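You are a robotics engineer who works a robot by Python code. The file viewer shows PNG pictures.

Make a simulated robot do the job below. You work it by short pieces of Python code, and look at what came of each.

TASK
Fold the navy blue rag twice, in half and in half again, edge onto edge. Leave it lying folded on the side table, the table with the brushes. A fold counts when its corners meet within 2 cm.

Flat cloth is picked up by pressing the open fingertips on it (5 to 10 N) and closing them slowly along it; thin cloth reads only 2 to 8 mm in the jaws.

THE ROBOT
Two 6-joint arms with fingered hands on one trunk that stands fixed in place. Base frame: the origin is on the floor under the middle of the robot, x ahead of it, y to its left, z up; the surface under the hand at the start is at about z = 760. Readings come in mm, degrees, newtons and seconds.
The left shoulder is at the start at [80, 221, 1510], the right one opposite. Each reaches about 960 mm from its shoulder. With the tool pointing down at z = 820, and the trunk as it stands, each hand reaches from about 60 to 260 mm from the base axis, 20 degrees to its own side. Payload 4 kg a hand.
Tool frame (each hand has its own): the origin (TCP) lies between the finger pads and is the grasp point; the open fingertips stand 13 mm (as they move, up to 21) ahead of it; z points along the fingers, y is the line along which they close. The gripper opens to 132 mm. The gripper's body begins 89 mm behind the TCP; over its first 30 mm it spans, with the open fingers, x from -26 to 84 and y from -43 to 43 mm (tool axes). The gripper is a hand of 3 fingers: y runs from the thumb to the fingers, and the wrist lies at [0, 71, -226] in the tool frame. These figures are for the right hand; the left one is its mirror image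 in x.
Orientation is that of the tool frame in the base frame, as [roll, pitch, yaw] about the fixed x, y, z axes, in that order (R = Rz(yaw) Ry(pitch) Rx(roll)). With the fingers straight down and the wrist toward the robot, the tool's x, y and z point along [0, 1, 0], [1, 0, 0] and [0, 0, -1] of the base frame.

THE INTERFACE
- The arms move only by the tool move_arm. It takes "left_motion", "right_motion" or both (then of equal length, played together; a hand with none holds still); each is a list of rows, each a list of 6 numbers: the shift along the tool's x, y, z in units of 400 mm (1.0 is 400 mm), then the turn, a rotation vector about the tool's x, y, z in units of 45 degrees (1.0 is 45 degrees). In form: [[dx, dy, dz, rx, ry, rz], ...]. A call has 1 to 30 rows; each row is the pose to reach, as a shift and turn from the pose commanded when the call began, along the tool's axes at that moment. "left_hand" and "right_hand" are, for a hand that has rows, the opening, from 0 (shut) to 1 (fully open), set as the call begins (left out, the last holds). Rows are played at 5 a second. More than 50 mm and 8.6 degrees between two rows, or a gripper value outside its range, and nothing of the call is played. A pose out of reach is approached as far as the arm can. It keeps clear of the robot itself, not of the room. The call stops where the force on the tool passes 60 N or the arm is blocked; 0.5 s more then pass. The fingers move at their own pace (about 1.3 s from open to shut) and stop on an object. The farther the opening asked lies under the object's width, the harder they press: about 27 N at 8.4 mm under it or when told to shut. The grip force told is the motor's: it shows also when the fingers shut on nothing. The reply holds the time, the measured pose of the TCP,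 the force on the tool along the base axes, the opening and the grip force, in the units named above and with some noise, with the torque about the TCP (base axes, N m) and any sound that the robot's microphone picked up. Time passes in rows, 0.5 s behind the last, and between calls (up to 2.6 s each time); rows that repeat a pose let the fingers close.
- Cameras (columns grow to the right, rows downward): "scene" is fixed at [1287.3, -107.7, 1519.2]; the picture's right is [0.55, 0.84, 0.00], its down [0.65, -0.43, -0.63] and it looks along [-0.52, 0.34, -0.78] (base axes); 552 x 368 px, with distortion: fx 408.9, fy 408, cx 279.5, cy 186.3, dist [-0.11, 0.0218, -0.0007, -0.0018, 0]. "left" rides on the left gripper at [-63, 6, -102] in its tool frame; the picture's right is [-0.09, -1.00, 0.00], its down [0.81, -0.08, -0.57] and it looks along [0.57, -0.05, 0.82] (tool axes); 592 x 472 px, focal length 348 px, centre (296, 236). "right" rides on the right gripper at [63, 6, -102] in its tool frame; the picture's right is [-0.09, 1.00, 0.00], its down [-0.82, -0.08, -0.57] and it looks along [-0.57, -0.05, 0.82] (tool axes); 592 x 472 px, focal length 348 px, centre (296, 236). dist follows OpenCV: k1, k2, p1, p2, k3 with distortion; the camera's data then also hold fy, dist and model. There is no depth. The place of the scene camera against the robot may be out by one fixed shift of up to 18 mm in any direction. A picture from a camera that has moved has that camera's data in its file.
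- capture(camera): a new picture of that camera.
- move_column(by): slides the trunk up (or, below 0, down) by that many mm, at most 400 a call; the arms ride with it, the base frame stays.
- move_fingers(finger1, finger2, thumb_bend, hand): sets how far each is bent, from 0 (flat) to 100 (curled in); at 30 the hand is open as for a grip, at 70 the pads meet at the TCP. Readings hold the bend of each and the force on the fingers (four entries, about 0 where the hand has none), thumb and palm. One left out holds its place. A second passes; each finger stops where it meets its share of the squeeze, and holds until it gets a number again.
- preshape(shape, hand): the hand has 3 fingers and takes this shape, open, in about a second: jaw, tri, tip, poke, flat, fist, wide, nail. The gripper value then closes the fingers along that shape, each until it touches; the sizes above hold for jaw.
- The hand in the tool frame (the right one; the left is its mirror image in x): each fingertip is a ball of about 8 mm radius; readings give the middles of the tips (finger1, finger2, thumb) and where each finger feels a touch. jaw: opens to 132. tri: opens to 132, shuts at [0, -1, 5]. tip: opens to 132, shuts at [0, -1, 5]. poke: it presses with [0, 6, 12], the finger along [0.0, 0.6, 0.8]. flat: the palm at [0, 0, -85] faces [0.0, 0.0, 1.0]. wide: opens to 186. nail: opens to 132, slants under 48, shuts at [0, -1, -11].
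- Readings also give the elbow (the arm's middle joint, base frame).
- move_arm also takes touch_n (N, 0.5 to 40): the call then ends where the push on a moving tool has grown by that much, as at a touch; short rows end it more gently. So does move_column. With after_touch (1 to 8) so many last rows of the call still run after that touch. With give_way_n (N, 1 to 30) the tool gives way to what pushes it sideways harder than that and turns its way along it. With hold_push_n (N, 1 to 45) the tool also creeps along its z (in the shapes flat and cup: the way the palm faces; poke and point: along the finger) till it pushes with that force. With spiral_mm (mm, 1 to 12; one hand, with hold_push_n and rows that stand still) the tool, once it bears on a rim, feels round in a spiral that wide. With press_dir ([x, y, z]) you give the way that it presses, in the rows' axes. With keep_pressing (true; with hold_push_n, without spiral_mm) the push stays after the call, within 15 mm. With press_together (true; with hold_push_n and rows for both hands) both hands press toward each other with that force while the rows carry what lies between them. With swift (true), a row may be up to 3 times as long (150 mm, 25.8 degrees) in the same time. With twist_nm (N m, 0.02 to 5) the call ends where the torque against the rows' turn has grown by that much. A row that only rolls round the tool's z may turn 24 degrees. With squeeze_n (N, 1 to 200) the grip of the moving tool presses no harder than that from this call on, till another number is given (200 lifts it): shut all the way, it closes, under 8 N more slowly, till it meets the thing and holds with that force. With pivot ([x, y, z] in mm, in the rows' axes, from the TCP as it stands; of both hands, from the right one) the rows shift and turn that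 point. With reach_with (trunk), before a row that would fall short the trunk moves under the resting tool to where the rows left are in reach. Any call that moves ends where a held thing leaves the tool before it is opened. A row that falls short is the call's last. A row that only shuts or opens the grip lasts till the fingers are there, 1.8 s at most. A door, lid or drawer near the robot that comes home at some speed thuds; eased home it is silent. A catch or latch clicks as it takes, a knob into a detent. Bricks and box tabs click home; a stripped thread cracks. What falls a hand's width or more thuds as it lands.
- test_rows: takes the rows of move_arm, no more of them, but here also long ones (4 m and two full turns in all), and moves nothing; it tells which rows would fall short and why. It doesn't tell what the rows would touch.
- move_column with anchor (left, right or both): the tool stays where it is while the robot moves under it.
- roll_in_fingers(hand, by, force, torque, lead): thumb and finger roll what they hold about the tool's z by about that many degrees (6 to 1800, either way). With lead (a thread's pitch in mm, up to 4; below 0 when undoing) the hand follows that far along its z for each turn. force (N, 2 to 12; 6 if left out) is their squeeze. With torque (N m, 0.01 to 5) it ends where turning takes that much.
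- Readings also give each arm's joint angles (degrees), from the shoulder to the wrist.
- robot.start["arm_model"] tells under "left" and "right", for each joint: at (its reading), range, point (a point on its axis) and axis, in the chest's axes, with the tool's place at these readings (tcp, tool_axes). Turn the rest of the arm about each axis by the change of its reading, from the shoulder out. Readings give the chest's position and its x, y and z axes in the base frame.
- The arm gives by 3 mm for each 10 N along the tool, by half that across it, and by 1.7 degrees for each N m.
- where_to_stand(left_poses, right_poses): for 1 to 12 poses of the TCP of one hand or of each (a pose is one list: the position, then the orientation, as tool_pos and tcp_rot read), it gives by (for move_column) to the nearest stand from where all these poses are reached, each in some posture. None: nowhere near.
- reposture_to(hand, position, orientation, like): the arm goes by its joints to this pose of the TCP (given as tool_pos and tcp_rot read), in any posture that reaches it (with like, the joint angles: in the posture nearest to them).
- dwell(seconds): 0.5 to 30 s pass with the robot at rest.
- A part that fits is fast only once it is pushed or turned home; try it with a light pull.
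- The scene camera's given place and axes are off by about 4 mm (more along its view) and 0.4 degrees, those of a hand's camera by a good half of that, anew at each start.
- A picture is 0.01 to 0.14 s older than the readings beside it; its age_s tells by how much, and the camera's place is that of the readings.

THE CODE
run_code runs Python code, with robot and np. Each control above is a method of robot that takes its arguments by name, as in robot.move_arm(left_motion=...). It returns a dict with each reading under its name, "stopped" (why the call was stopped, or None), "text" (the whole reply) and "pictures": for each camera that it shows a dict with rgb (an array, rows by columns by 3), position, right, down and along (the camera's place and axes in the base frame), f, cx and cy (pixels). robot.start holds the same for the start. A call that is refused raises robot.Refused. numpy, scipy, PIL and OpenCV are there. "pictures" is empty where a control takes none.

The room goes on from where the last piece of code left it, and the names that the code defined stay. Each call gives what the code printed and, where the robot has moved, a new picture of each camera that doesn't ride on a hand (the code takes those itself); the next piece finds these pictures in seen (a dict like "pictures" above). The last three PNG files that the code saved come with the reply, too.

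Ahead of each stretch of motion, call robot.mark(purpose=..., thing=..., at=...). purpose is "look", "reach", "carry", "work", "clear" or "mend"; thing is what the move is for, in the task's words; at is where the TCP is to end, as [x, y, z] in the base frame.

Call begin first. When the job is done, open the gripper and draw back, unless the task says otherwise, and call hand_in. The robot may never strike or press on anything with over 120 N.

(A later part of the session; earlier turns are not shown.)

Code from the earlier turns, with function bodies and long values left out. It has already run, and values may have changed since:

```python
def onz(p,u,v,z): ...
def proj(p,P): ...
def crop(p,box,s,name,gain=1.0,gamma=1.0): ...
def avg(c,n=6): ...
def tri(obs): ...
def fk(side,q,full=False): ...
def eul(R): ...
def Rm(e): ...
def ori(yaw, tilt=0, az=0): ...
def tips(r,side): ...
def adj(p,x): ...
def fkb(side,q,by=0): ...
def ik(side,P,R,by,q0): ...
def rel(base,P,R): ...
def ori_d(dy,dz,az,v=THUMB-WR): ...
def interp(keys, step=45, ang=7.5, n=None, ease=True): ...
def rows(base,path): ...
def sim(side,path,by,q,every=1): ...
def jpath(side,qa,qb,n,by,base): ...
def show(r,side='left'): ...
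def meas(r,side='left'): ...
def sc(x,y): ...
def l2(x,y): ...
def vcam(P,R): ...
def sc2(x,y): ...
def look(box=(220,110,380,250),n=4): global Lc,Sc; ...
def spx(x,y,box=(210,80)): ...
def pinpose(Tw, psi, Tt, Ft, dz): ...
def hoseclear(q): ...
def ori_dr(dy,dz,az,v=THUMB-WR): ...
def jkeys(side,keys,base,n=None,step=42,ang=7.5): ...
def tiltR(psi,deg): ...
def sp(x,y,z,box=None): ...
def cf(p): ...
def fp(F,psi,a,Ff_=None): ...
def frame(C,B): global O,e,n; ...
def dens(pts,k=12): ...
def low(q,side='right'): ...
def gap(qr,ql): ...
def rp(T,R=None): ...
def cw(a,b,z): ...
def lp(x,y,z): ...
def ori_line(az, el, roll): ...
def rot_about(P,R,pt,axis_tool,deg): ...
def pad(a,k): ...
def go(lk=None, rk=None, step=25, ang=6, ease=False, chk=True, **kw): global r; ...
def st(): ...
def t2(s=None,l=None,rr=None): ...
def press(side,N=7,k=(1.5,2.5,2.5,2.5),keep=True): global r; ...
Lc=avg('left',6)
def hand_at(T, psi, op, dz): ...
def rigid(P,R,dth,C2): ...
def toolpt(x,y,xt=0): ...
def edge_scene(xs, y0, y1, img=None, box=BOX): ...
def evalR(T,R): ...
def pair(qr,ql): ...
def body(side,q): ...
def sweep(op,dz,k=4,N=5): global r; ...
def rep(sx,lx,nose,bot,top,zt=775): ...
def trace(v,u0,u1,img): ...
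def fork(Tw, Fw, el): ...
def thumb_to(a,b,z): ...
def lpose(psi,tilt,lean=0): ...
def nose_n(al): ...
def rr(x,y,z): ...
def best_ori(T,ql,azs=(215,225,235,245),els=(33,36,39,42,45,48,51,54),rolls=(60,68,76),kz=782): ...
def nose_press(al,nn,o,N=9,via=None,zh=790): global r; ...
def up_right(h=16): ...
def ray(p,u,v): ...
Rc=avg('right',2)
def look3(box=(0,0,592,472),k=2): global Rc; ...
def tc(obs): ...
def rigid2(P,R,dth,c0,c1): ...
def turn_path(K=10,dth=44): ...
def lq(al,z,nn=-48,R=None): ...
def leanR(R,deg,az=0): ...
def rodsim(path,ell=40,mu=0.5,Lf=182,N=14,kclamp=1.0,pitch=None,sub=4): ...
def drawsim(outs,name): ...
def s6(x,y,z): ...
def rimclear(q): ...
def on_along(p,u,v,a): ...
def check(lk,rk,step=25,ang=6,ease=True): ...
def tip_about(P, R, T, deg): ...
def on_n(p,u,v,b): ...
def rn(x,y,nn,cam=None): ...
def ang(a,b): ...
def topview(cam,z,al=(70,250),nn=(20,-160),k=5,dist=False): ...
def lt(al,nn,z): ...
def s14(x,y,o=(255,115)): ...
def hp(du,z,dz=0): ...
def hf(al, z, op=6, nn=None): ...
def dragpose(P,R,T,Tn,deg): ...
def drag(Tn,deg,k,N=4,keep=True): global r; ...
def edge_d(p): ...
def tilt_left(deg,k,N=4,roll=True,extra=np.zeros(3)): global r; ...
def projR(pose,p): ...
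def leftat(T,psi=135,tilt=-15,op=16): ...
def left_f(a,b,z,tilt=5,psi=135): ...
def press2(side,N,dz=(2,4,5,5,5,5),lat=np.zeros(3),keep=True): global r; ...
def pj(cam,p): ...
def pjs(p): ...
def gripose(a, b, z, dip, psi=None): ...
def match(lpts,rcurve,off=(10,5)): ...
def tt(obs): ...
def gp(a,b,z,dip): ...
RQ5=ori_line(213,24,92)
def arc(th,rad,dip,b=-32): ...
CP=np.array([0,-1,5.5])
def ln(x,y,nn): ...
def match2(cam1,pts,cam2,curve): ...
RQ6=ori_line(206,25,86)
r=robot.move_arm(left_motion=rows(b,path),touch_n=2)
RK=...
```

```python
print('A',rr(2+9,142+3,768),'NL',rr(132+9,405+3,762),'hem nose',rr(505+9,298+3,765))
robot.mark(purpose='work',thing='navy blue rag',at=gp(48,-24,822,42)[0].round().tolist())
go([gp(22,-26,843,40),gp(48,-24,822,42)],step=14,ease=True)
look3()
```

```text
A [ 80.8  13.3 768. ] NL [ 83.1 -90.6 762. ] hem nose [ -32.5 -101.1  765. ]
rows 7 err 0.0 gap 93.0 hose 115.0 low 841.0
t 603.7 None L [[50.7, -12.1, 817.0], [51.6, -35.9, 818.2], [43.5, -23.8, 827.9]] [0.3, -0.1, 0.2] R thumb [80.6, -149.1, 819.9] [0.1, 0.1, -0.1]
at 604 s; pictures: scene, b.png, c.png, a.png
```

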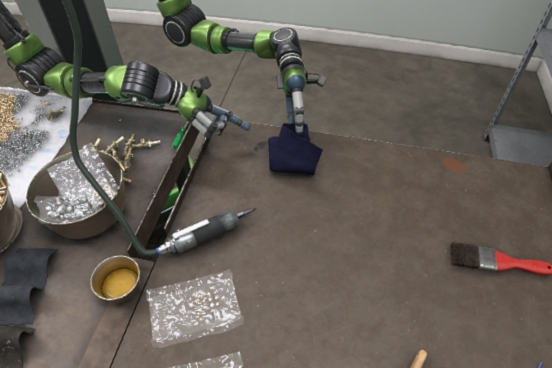

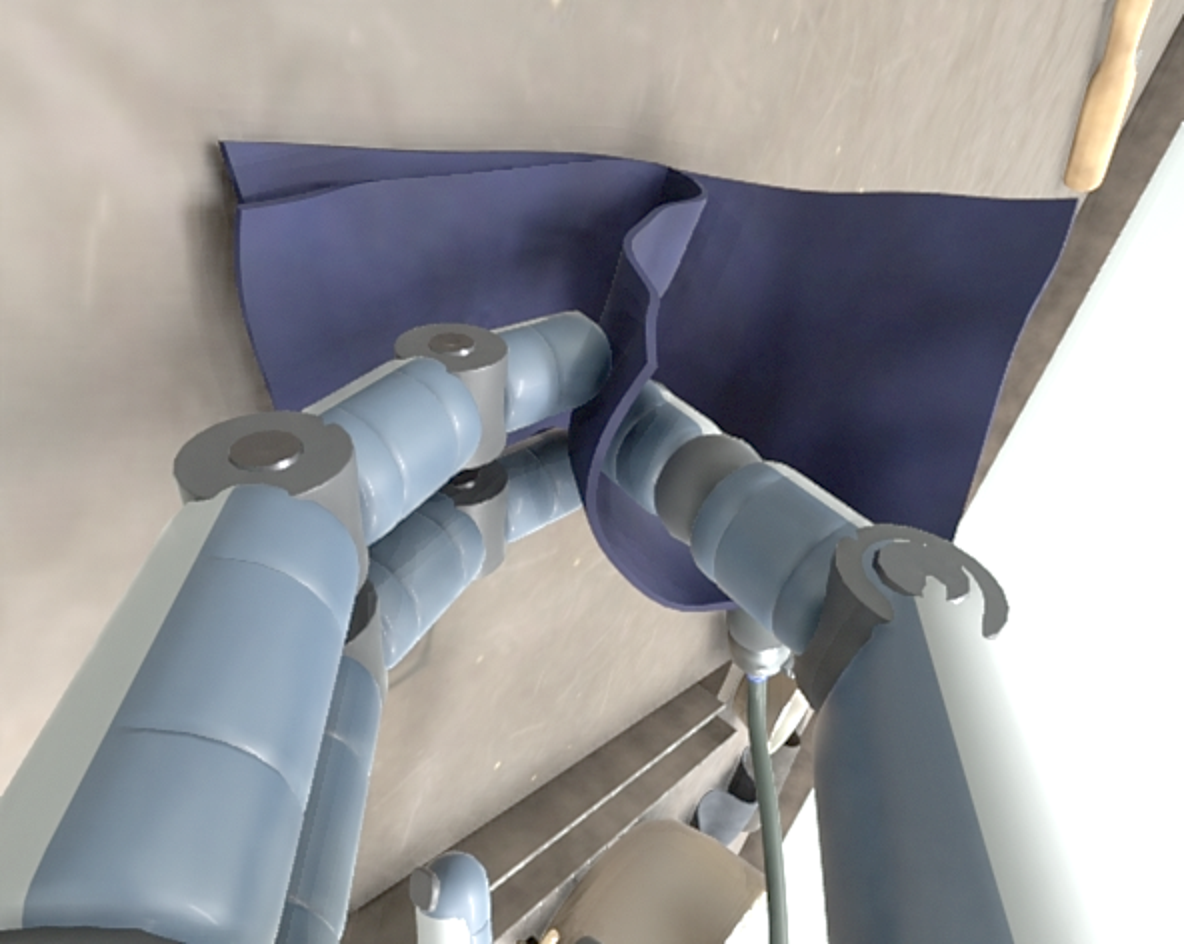

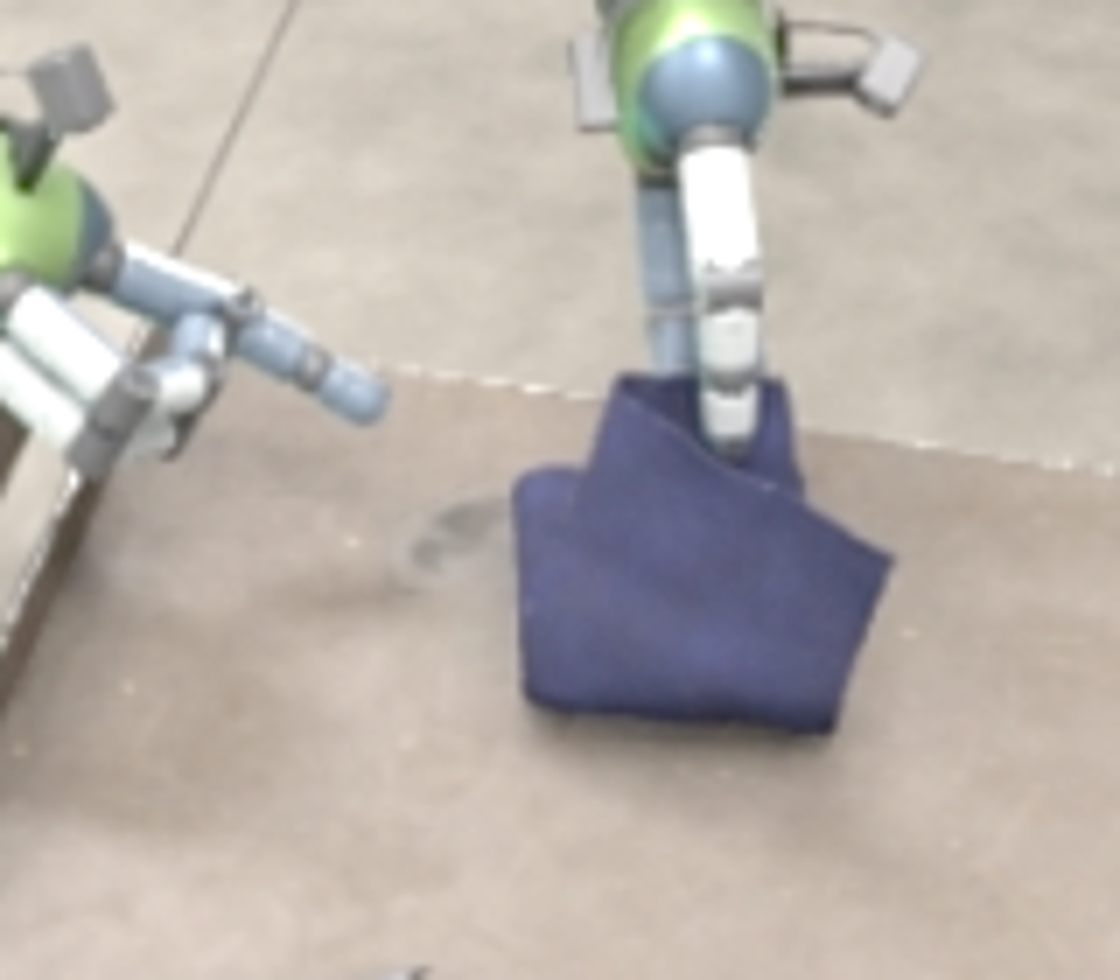

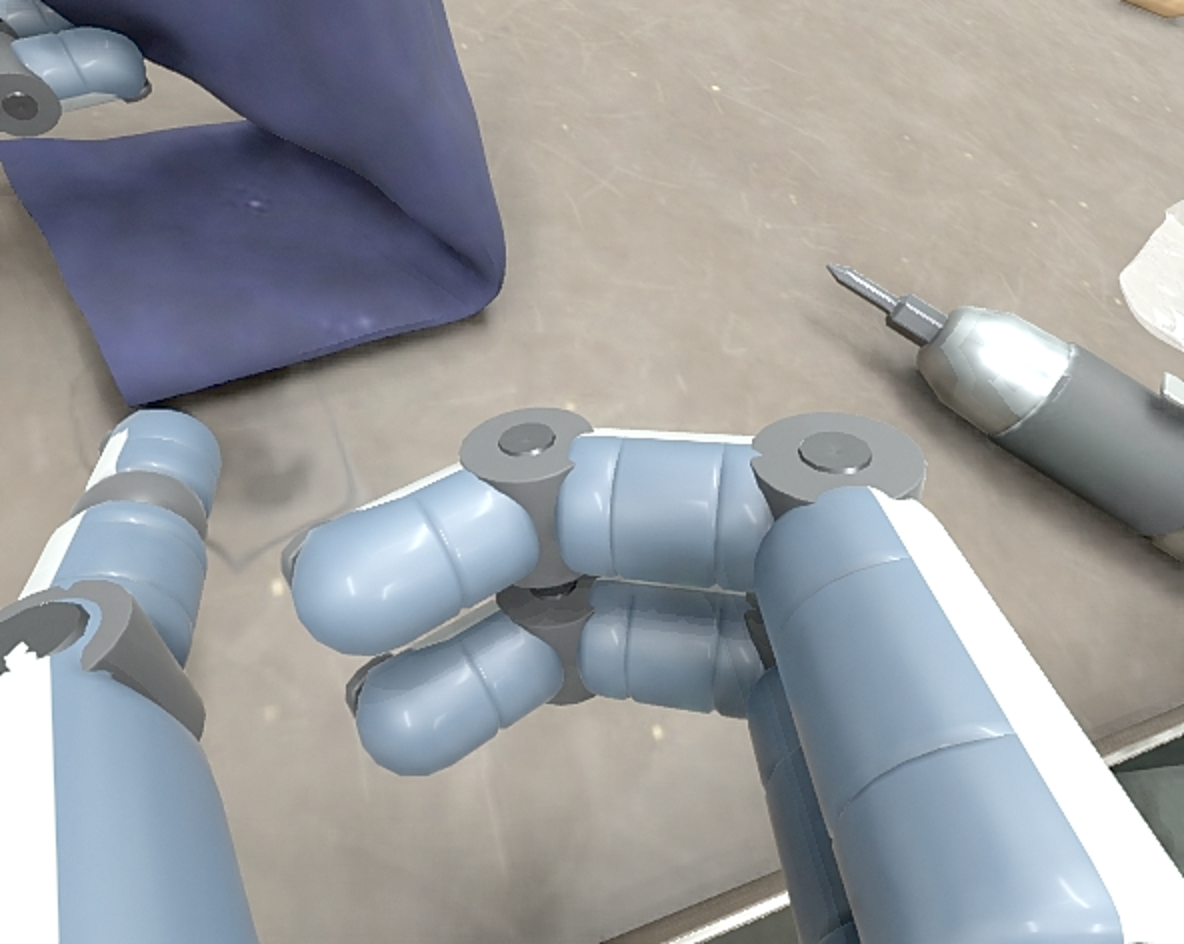

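```python
print('B',lp(220,142,763.5),'A',lp(238,204,767),tt([(Lc,(238,204)),(Rc,(0+9,140+3))]))
for p in [(300,144),(450,151),(600,156),(660,165)]: print(lp(*p,763))
print('C',t2(s=(895,558),l=(1077,198)))
print('D',t2(s=(785,378),l=(653,360)))
print('NL',t2(s=(517,478),rr=(141,408)), 'NR',sp(620,378,830),sp(620,378,850))
```

```text
B [ 80.5  11.9 763.5] A [ 81.1   3.2 767. ] ([82.2, 5.3, 773.6], [1.5, 1.5])
[ 66.7  10.6 763. ]
[ 34.    7.1 763. ]
[-13.9   2.4 763. ]
[-40.3  -2.1 763. ]
C ([-59.7, 11.0, 862.6], 1.4)
D ([56.6, -3.0, 837.2], 1.7)
NL ([83.7, -95.1, 770.6], 1.9) NR [674. 327. 830.] [692.2 314.6 850. ]
at 604 s; pictures: none, as the robot has not moved
```

```python
Bw=cw(80.5,11.9,0)
AXd=149.0
e=np.array([np.cos(np.radians(AXd)),np.sin(np.radians(AXd)),0]); n=np.array([np.cos(np.radians(AXd-90)),np.sin(np.radians(AXd-90)),0])
O=Bw-114*e; O[2]=0; print(O)
b=meas(r,'left'); print('G',cf(b[0]+b[1]@CP),'NL',rr(141,408,764),'hem nose',rr(505+9,298+3,765),'edge',edge_d(cw(114,0,760)),edge_d(cw(114,-104,760)))
robot.mark(purpose='work',thing='navy blue rag',at=gp(99,-31,790,40)[0].round().tolist())
go([gp(93,-32,804,41),gp(99,-31,790,40)],step=10,ease=True)
look3()
```

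```text
[792.94298505 335.39109164   0.        ]
G [ 78.1 -32.8 822.3] NL [ 106.8 -104.   764. ] hem nose [  -9.  -102.3  765. ] edge 32.9656579665477 58.12553510891314
rows 7 err 0.0 gap 96.0 hose 114.0 low 841.0
t 605.6 None L [[101.0, -18.4, 783.6], [102.0, -42.2, 784.9], [94.2, -30.0, 794.8]] [-0.7, -0.3, 0.0] R thumb [99.3, -160.3, 819.9] [0.4, 0.9, -0.4]
at 606 s; pictures: scene, b.png, c.png, a.png
```

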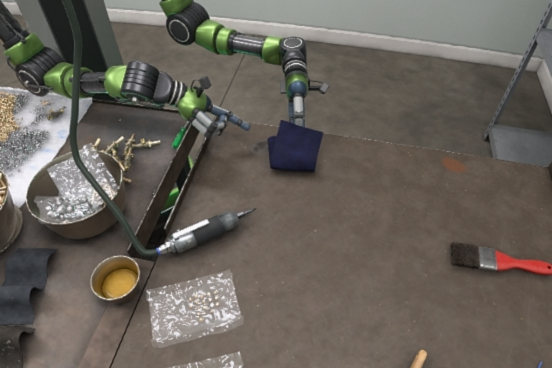

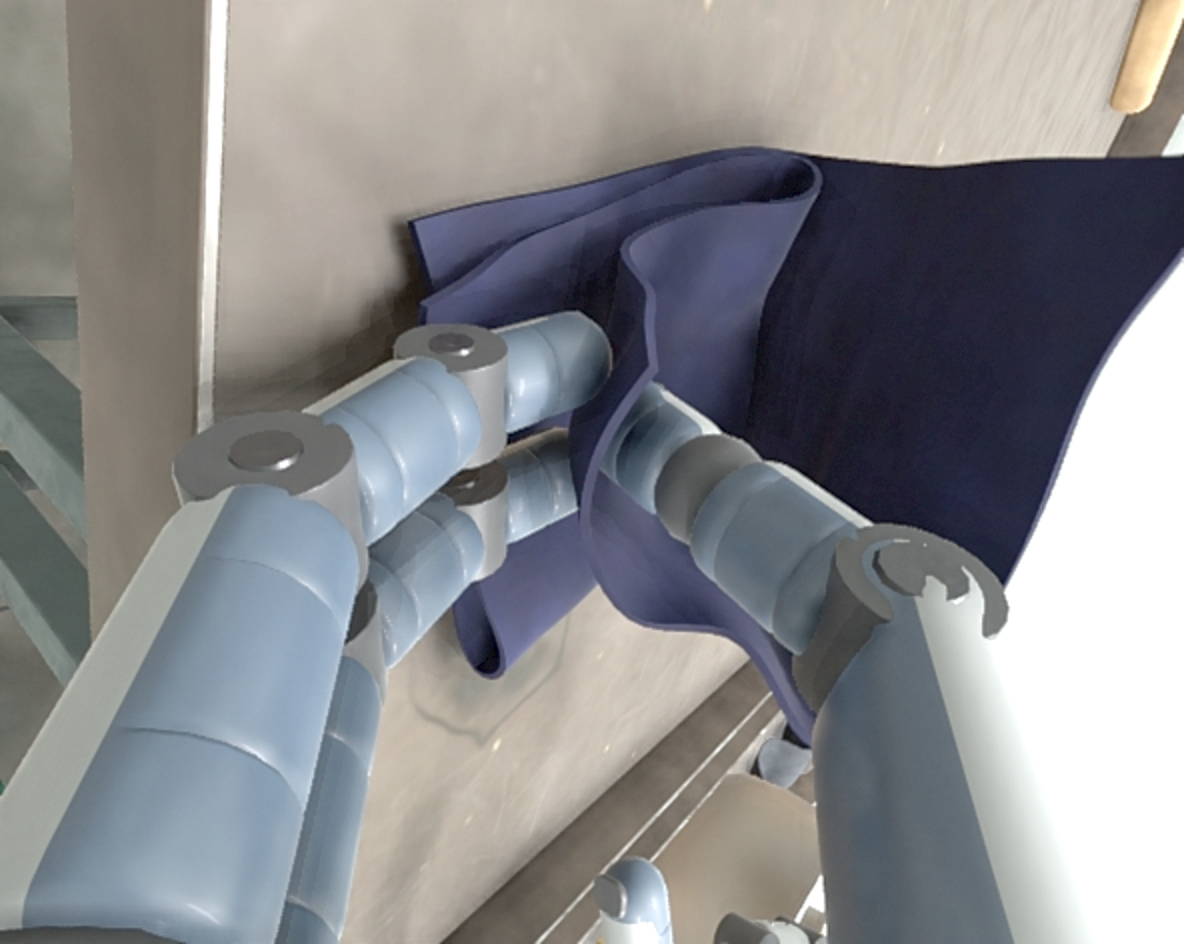

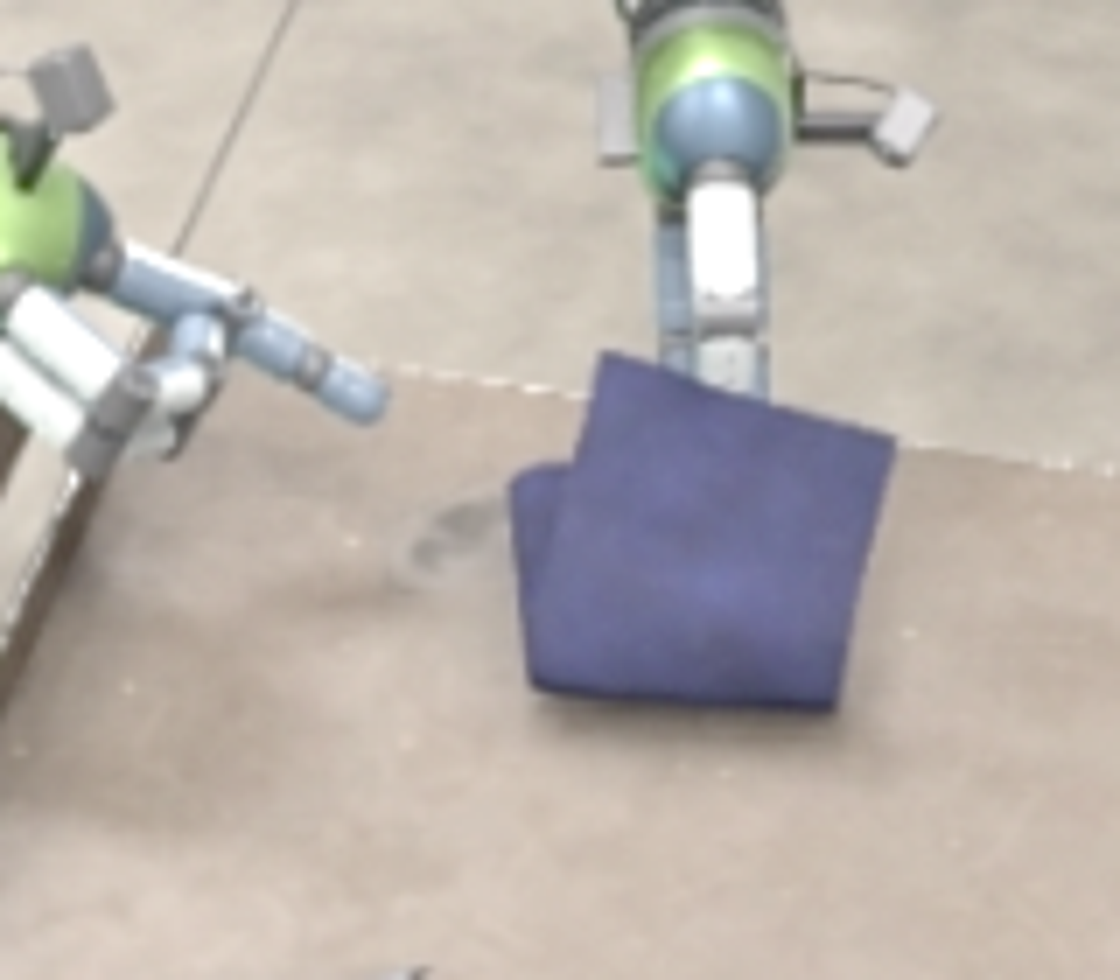

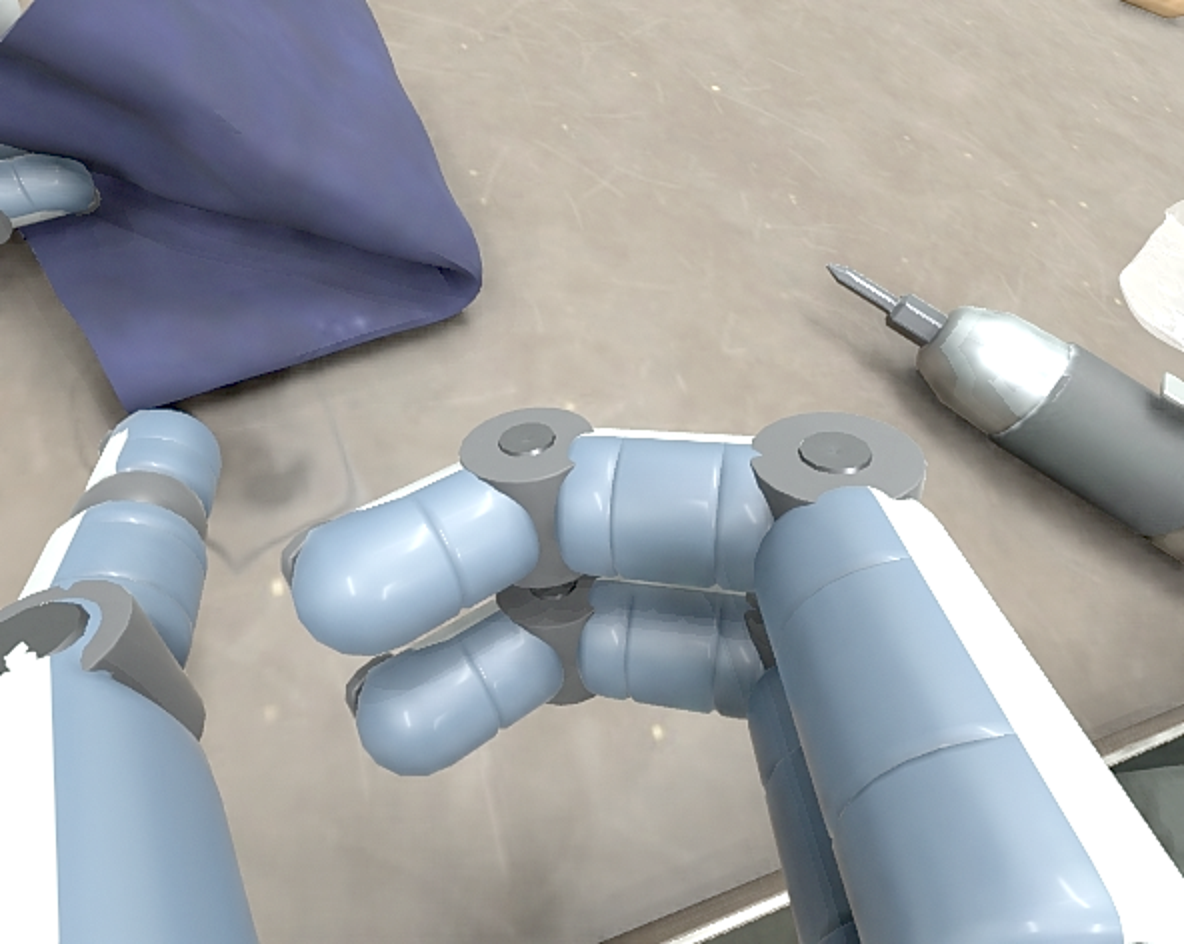

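```python
print('B',lp(410,220,763.5),'A',lp(420,303,767),'NL',tt([(Lc,(497,678)),(Rc,(128+9,413+3))]))
for z in (850,858,866): print('NR',cf(sp(603,352,z)),pj(Lc,sp(603,352,z)),'C',cf(sp(895,438,z)),pj(Lc,sp(895,438,z)))
for (x,y,z) in [(533,685,772),(548,600,792),(565,520,812),(585,430,836)]:
    w=sp(x,y,z); print(cf(w),pj(Rc,w),pj(Lc,w))
print('inner nose',ln(820,185,0),ln(820,185,-4))
RQ7=ori_line(238,30,93)
for key in [[rp(cw(60,-135,838),RQ7),rp(cw(28,-95,842),RQ7),rp(cw(30,-82,828),RQ7),rp(cw(48,-86,802),RQ7),rp(cw(55,-90,779),RQ7)]]:
    _=check(None,key,step=22)
```

```text
B [ 1.175e+02 -3.000e-01  7.635e+02] A [119. -12. 767.] NL ([106.5, -111.6, 772.2], [1.3, 1.3])
NR [ 89.2 -74.9 850. ] [865. 742.] C [ 42.9  21.7 850. ] [1201.  139.]
NR [ 80.2 -75.4 858. ] [925. 739.] C [ 34.4  20.1 858. ] [1262.  157.]
NR [ 71.2 -75.8 866. ] [982. 735.] C [ 26.   18.6 866. ] [1320.  174.]
[   4.8 -102.2  772. ] [480. 296.] [715. 486.]
[ 26.3 -96.3 792. ] [411. 251.] [738. 528.]
[ 45.3 -89.7 812. ] [333. 189.] [773. 577.]
[ 65.  -82.1 836. ] [224.  91.] [837. 650.]
inner nose [ 25.1   0.  788.5] [  5.   -4.  780.4]
[103.0, -30.0, 792.0] [94.0, -157.0, 823.0] 0.0 0.0 (104, 'thumb') low 845 rim 65 hose 109 kn 844
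[103.0, -30.0, 792.0] [82.0, -150.0, 830.0] 0.0 0.0 (101, 'thumb') low 851 rim 72 hose 102 kn 850
[103.0, -30.0, 792.0] [67.0, -140.0, 836.0] 0.0 0.0 (96, 'thumb') low 859 rim 80 hose 92 kn 856
[103.0, -30.0, 792.0] [52.0, -129.0, 839.0] 0.0 0.0 (92, 'thumb') low 869 rim 87 hose 84 kn 859
[103.0, -30.0, 792.0] [37.0, -112.0, 841.0] 0.0 0.0 (87, 'thumb') low 883 rim 97 hose 81 kn 861
[103.0, -30.0, 792.0] [28.0, -97.0, 842.0] 0.0 0.0 (81, 'thumb') low 897 rim 107 hose 78 kn 861
[103.0, -30.0, 792.0] [30.0, -83.0, 831.0] 0.0 0.0 (67, 'thumb') low 907 rim 106 hose 86 kn 850
[103.0, -30.0, 792.0] [38.0, -82.0, 815.0] 0.0 0.0 (56, 'thumb') low 904 rim 93 hose 97 kn 835
[103.0, -30.0, 792.0] [49.0, -87.0, 799.0] 0.0 0.0 (50, 'thumb') low 895 rim 75 hose 108 kn 819
[103.0, -30.0, 792.0] [54.0, -89.0, 786.0] 0.0 0.0 (50, 'thumb') low 889 rim 61 hose 114 kn 805
[103.0, -30.0, 792.0] [55.0, -90.0, 779.0] 0.0 0.0 (50, 'thumb') low 887 rim 55 hose 117 kn 798
at 606 s; pictures: none, as the robot has not moved
```

```python
robot.mark(purpose='work',thing='navy blue rag',at=rp(cw(51,-86,799),RQ7)[0].round().tolist())
go(None,[rp(cw(58,-135,836),RQ7),rp(cw(24,-100,838),RQ7),rp(cw(26,-82,827),RQ7),rp(cw(36,-81,817),RQ7),rp(cw(51,-86,799),RQ7)],step=18,ease=True)
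look3()
```

```text
rows 12 err 0.0 gap 48.0 hose 75.0 low 845.0
t 608.5 None L [[102.9, -19.0, 783.3], [103.8, -42.8, 784.6], [96.1, -30.7, 794.5]] [-0.6, -0.2, -0.7] R thumb [52.0, -85.2, 799.8] [0.0, 0.1, -0.2]
at 609 s; pictures: scene, b.png, c.png, a.png
```

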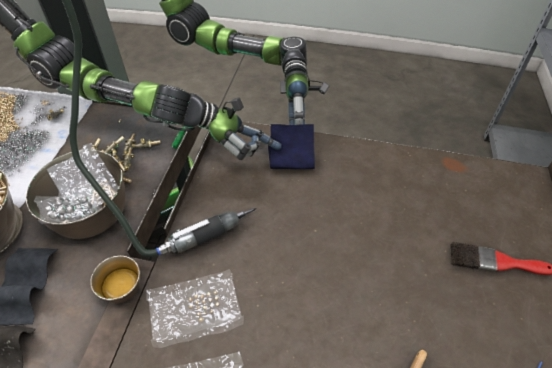

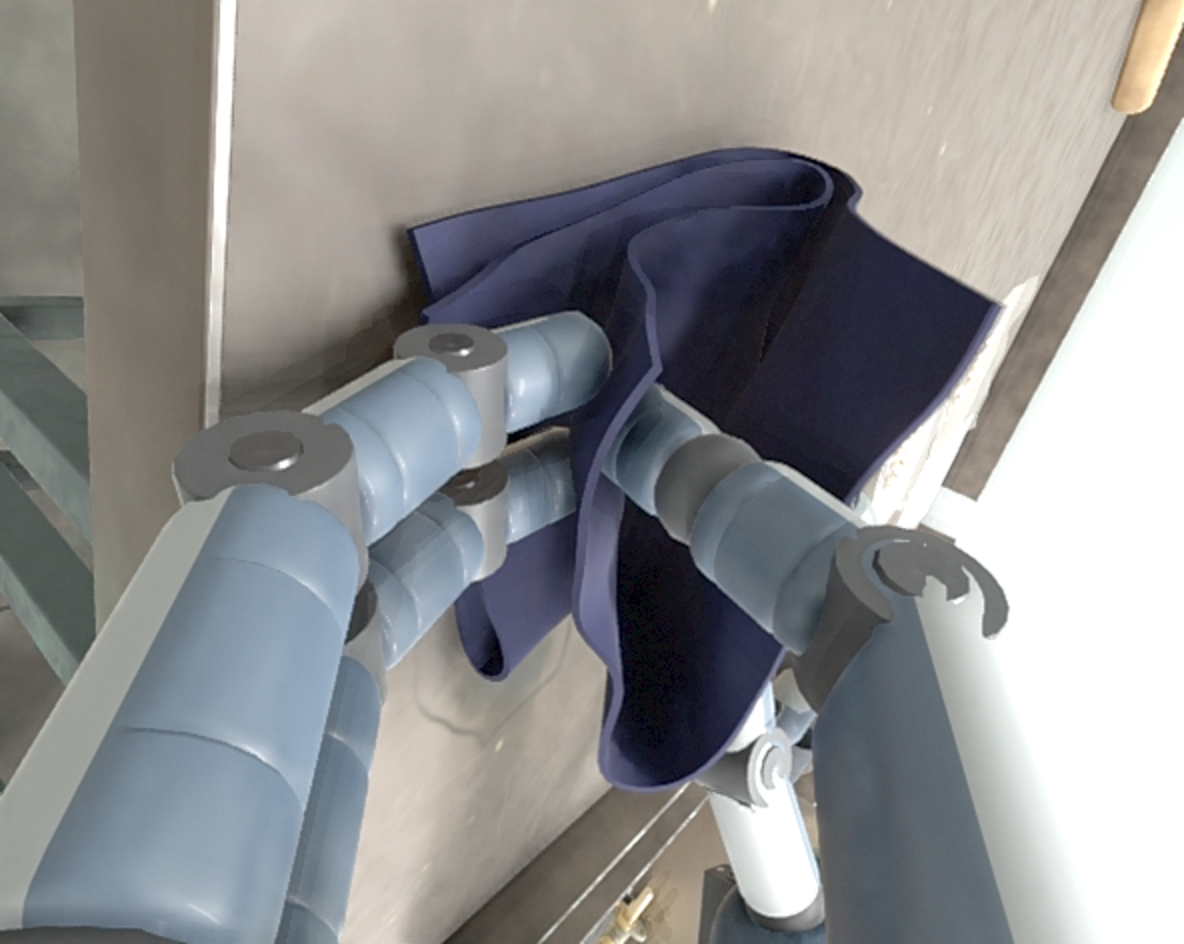

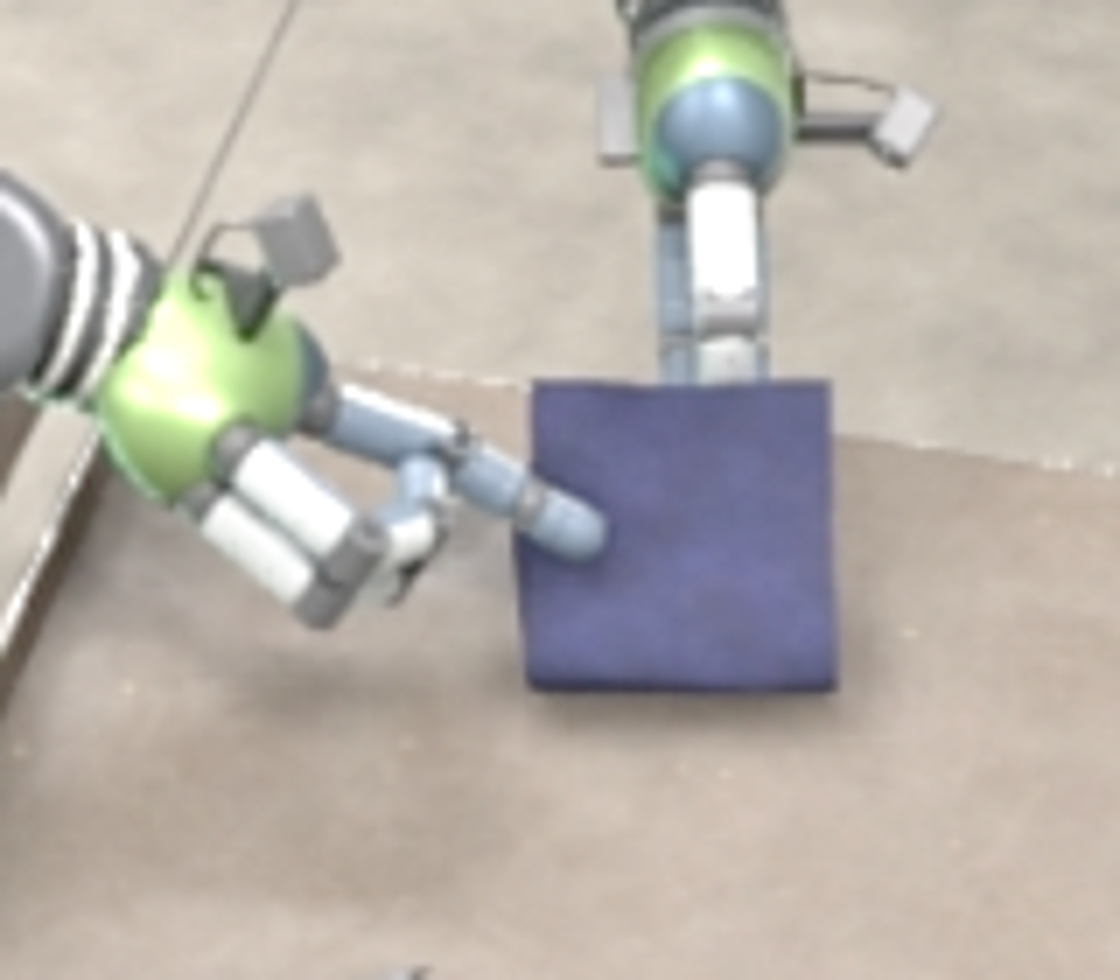

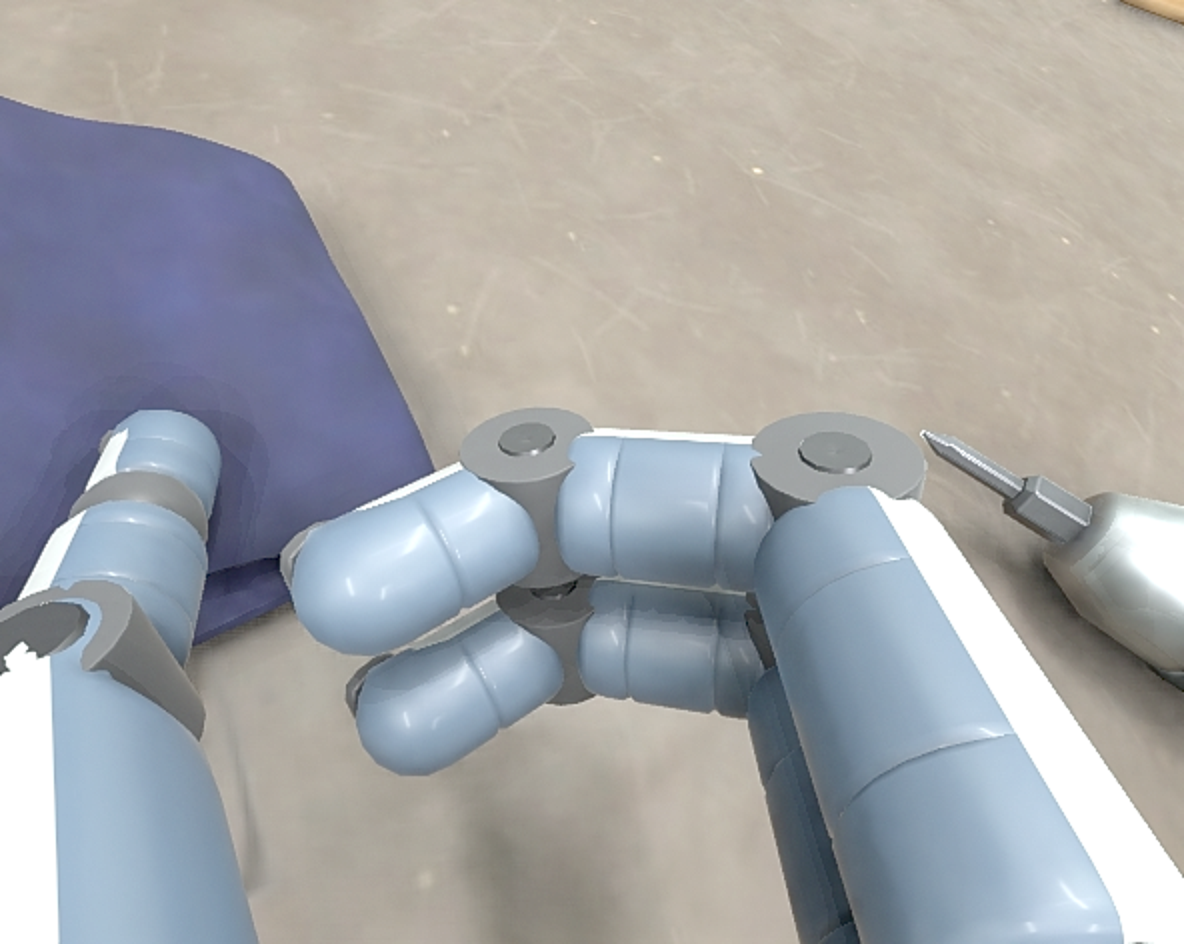

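```python
print('B',lp(410,229,763.5),'A',lp(422,315,767),'NL',lp(497,680,765),lp(497,680,770))
print('C',t2(s=(831,380),l=(1002,305)),'NR',t2(s=(533,380),l=(620,790)))
for z in (815,825,835): print(z,'C',lp(1002,305,z),cf(sp(831,380,z)),'NR',lp(620,790,z),cf(sp(533,380,z)))
print('outer nose',ln(860,192,-3),tt([(Lc,(858,190)),(Rc,(280+9,168+3))]))
print('hem',[cf(sp(x,y,z)).tolist() for x,y,z in [(530,685,770),(516,540,790),(528,460,800)]])
```

```text
B [117.4  -1.2 763.5] A [118.6 -13.7 767. ] NL [  97.9 -125.6  765. ] [ 102.8 -116.7  770. ]
C ([83.1, 4.0, 840.4], 0.5) NR ([113.4, -99.3, 816.4], 0.6)
815 C [-120.6  -54.5  815. ] [110.8   8.8 815. ] NR [ 110.3 -105.8  815. ] [114.2 -98.9 815. ]
825 C [-40.6 -31.7 825. ] [ 99.9   7.1 825. ] NR [129.9 -69.6 825. ] [103.2 -99.1 825. ]
835 C [ 39.4  -9.  835. ] [ 88.8   5.4 835. ] NR [149.4 -33.4 835. ] [ 92.1 -99.3 835. ]
outer nose [  4.6  -3.  791.1] ([5.0, -3.2, 789.7], [1.0, 1.0])
hem [[6.6, -103.3, 770.0], [57.9, -106.8, 790.0], [88.2, -101.5, 800.0]]
at 609 s; pictures: none, as the robot has not moved
```

```python
robot.mark(purpose='work',thing='navy blue rag',at=rp(cw(49,-87,777),RQ7)[0].round().tolist())
go(None,[rp(cw(50.5,-86,790),RQ7),rp(cw(49,-87,781),RQ7)],step=7,ease=False)
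press('right',6,k=(1.5,3,3,3))
look3()
```

```text
rows 3 err 0.0 gap 49.0 hose 111.0 low 891.0
t 609.8 None L [[102.8, -19.1, 783.3], [103.8, -42.9, 784.6], [96.0, -30.8, 794.5]] [-0.4, -0.6, 0.1] R thumb [49.4, -86.7, 781.4] [-0.8, 0.4, 0.3]
t 610.7 None L [[102.9, -19.4, 783.4], [103.9, -43.2, 784.7], [96.1, -31.0, 794.6]] [-0.7, -0.6, -0.7] R thumb [51.5, -86.7, 777.0] [-0.9, 0.8, 5.9]
at 611 s; pictures: scene, b.png, c.png, a.png
```

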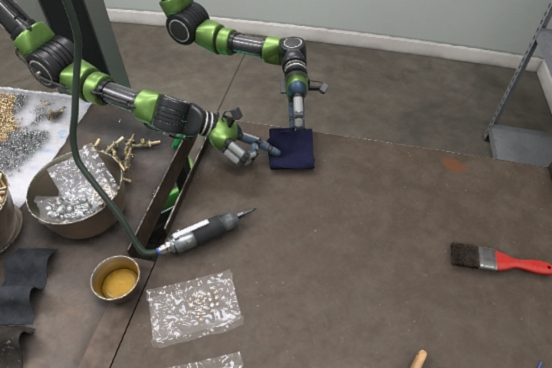

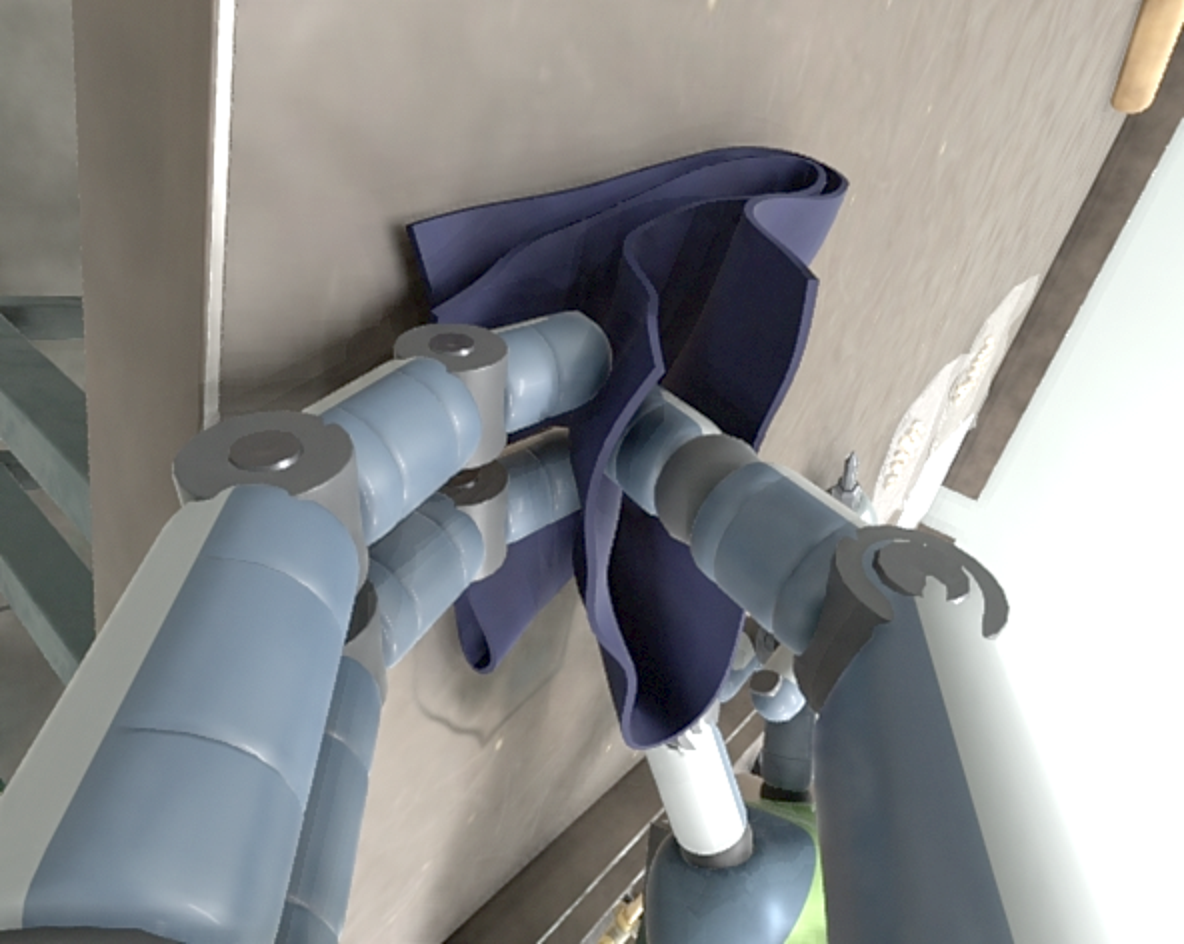

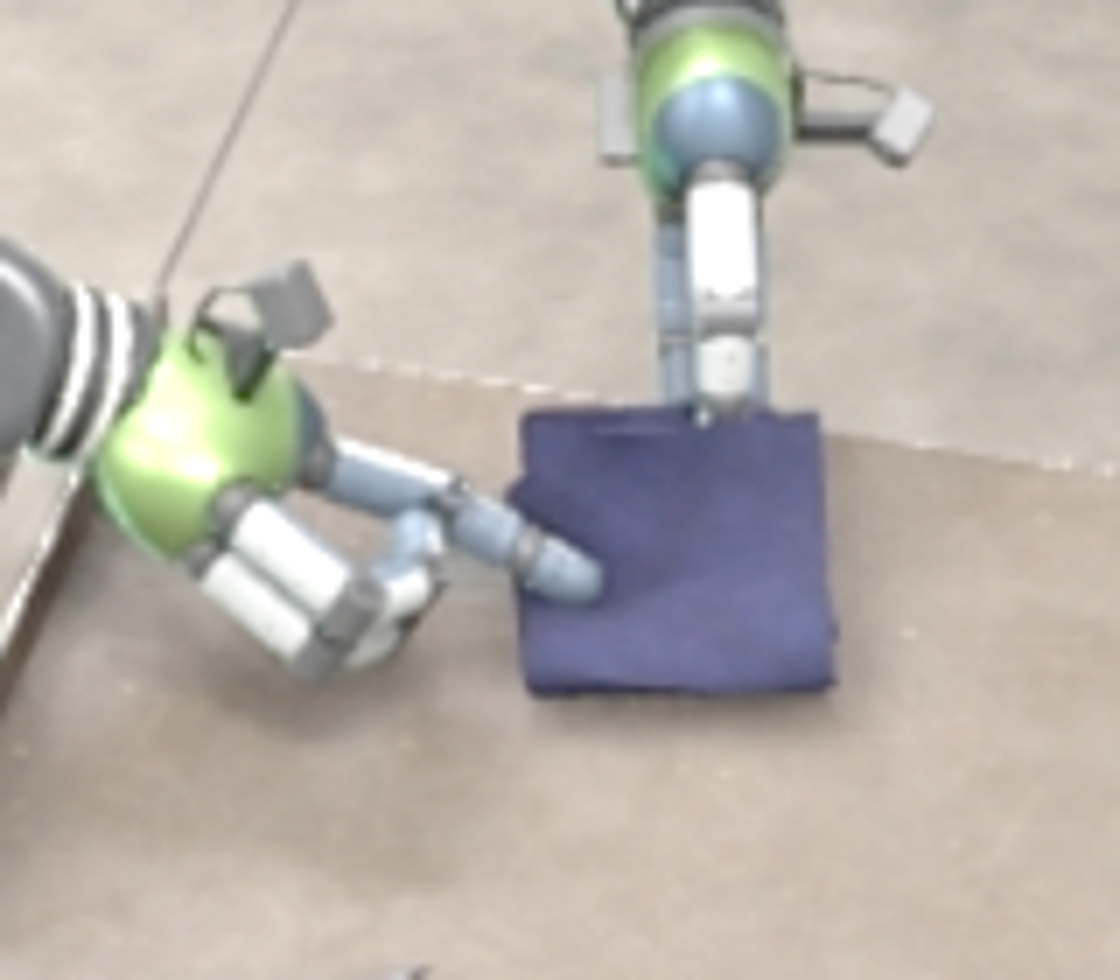

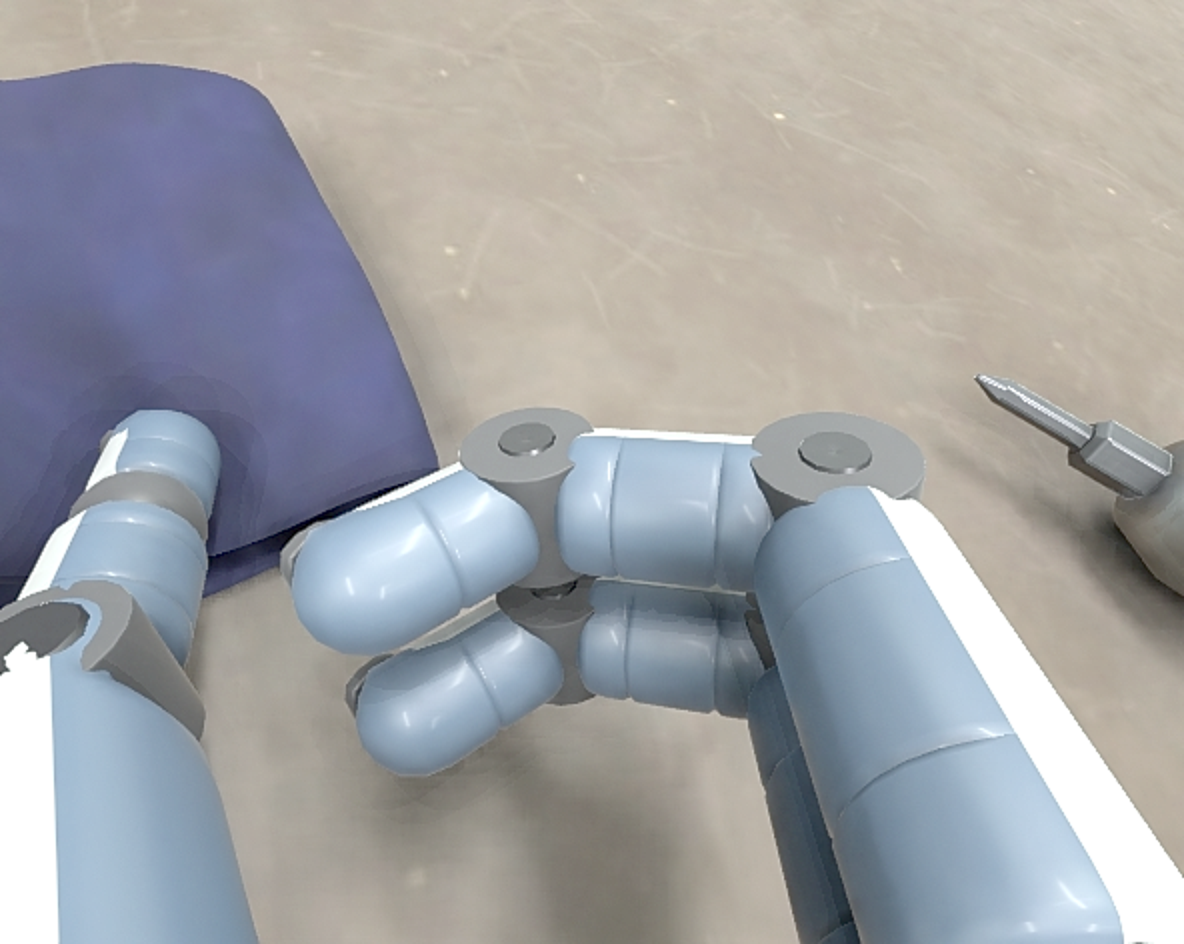

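```python
robot.mark(purpose='clear',thing='navy blue rag',at=gp(135,-36,845,62)[0].round().tolist())
b=meas(r,'left'); T=gp(101,-31,792,40)
r=robot.move_arm(left_motion=rows(b,[T]*3),left_hand=0.13,squeeze_n=200); st()
go([gp(118,-31,795,40),gp(137,-32,806,44),gp(140,-35,828,54),gp(135,-36,845,62)],step=18,ease=True)
look3()
```

```text
t 611.9 None L [[111.7, -17.5, 780.1], [112.0, -42.6, 779.6], [92.9, -30.9, 805.1]] [0.6, 0.3, -0.1] R thumb [51.4, -86.7, 776.9] [-1.1, 0.3, 5.2]
rows 8 err 0.0 gap 57.0 hose 115.0 low 886.0
stopped in row 5 (left hand): the held thing left the tool; the commanded pose is now the measured one
t 615.2 None L [[151.5, -25.0, 836.0], [150.7, -49.5, 837.0], [122.3, -37.2, 853.8]] [1.2, 0.1, 0.3] R thumb [51.7, -86.9, 776.8] [-1.2, 0.1, 5.2]
at 615 s; pictures: scene, b.png, c.png, a.png
```

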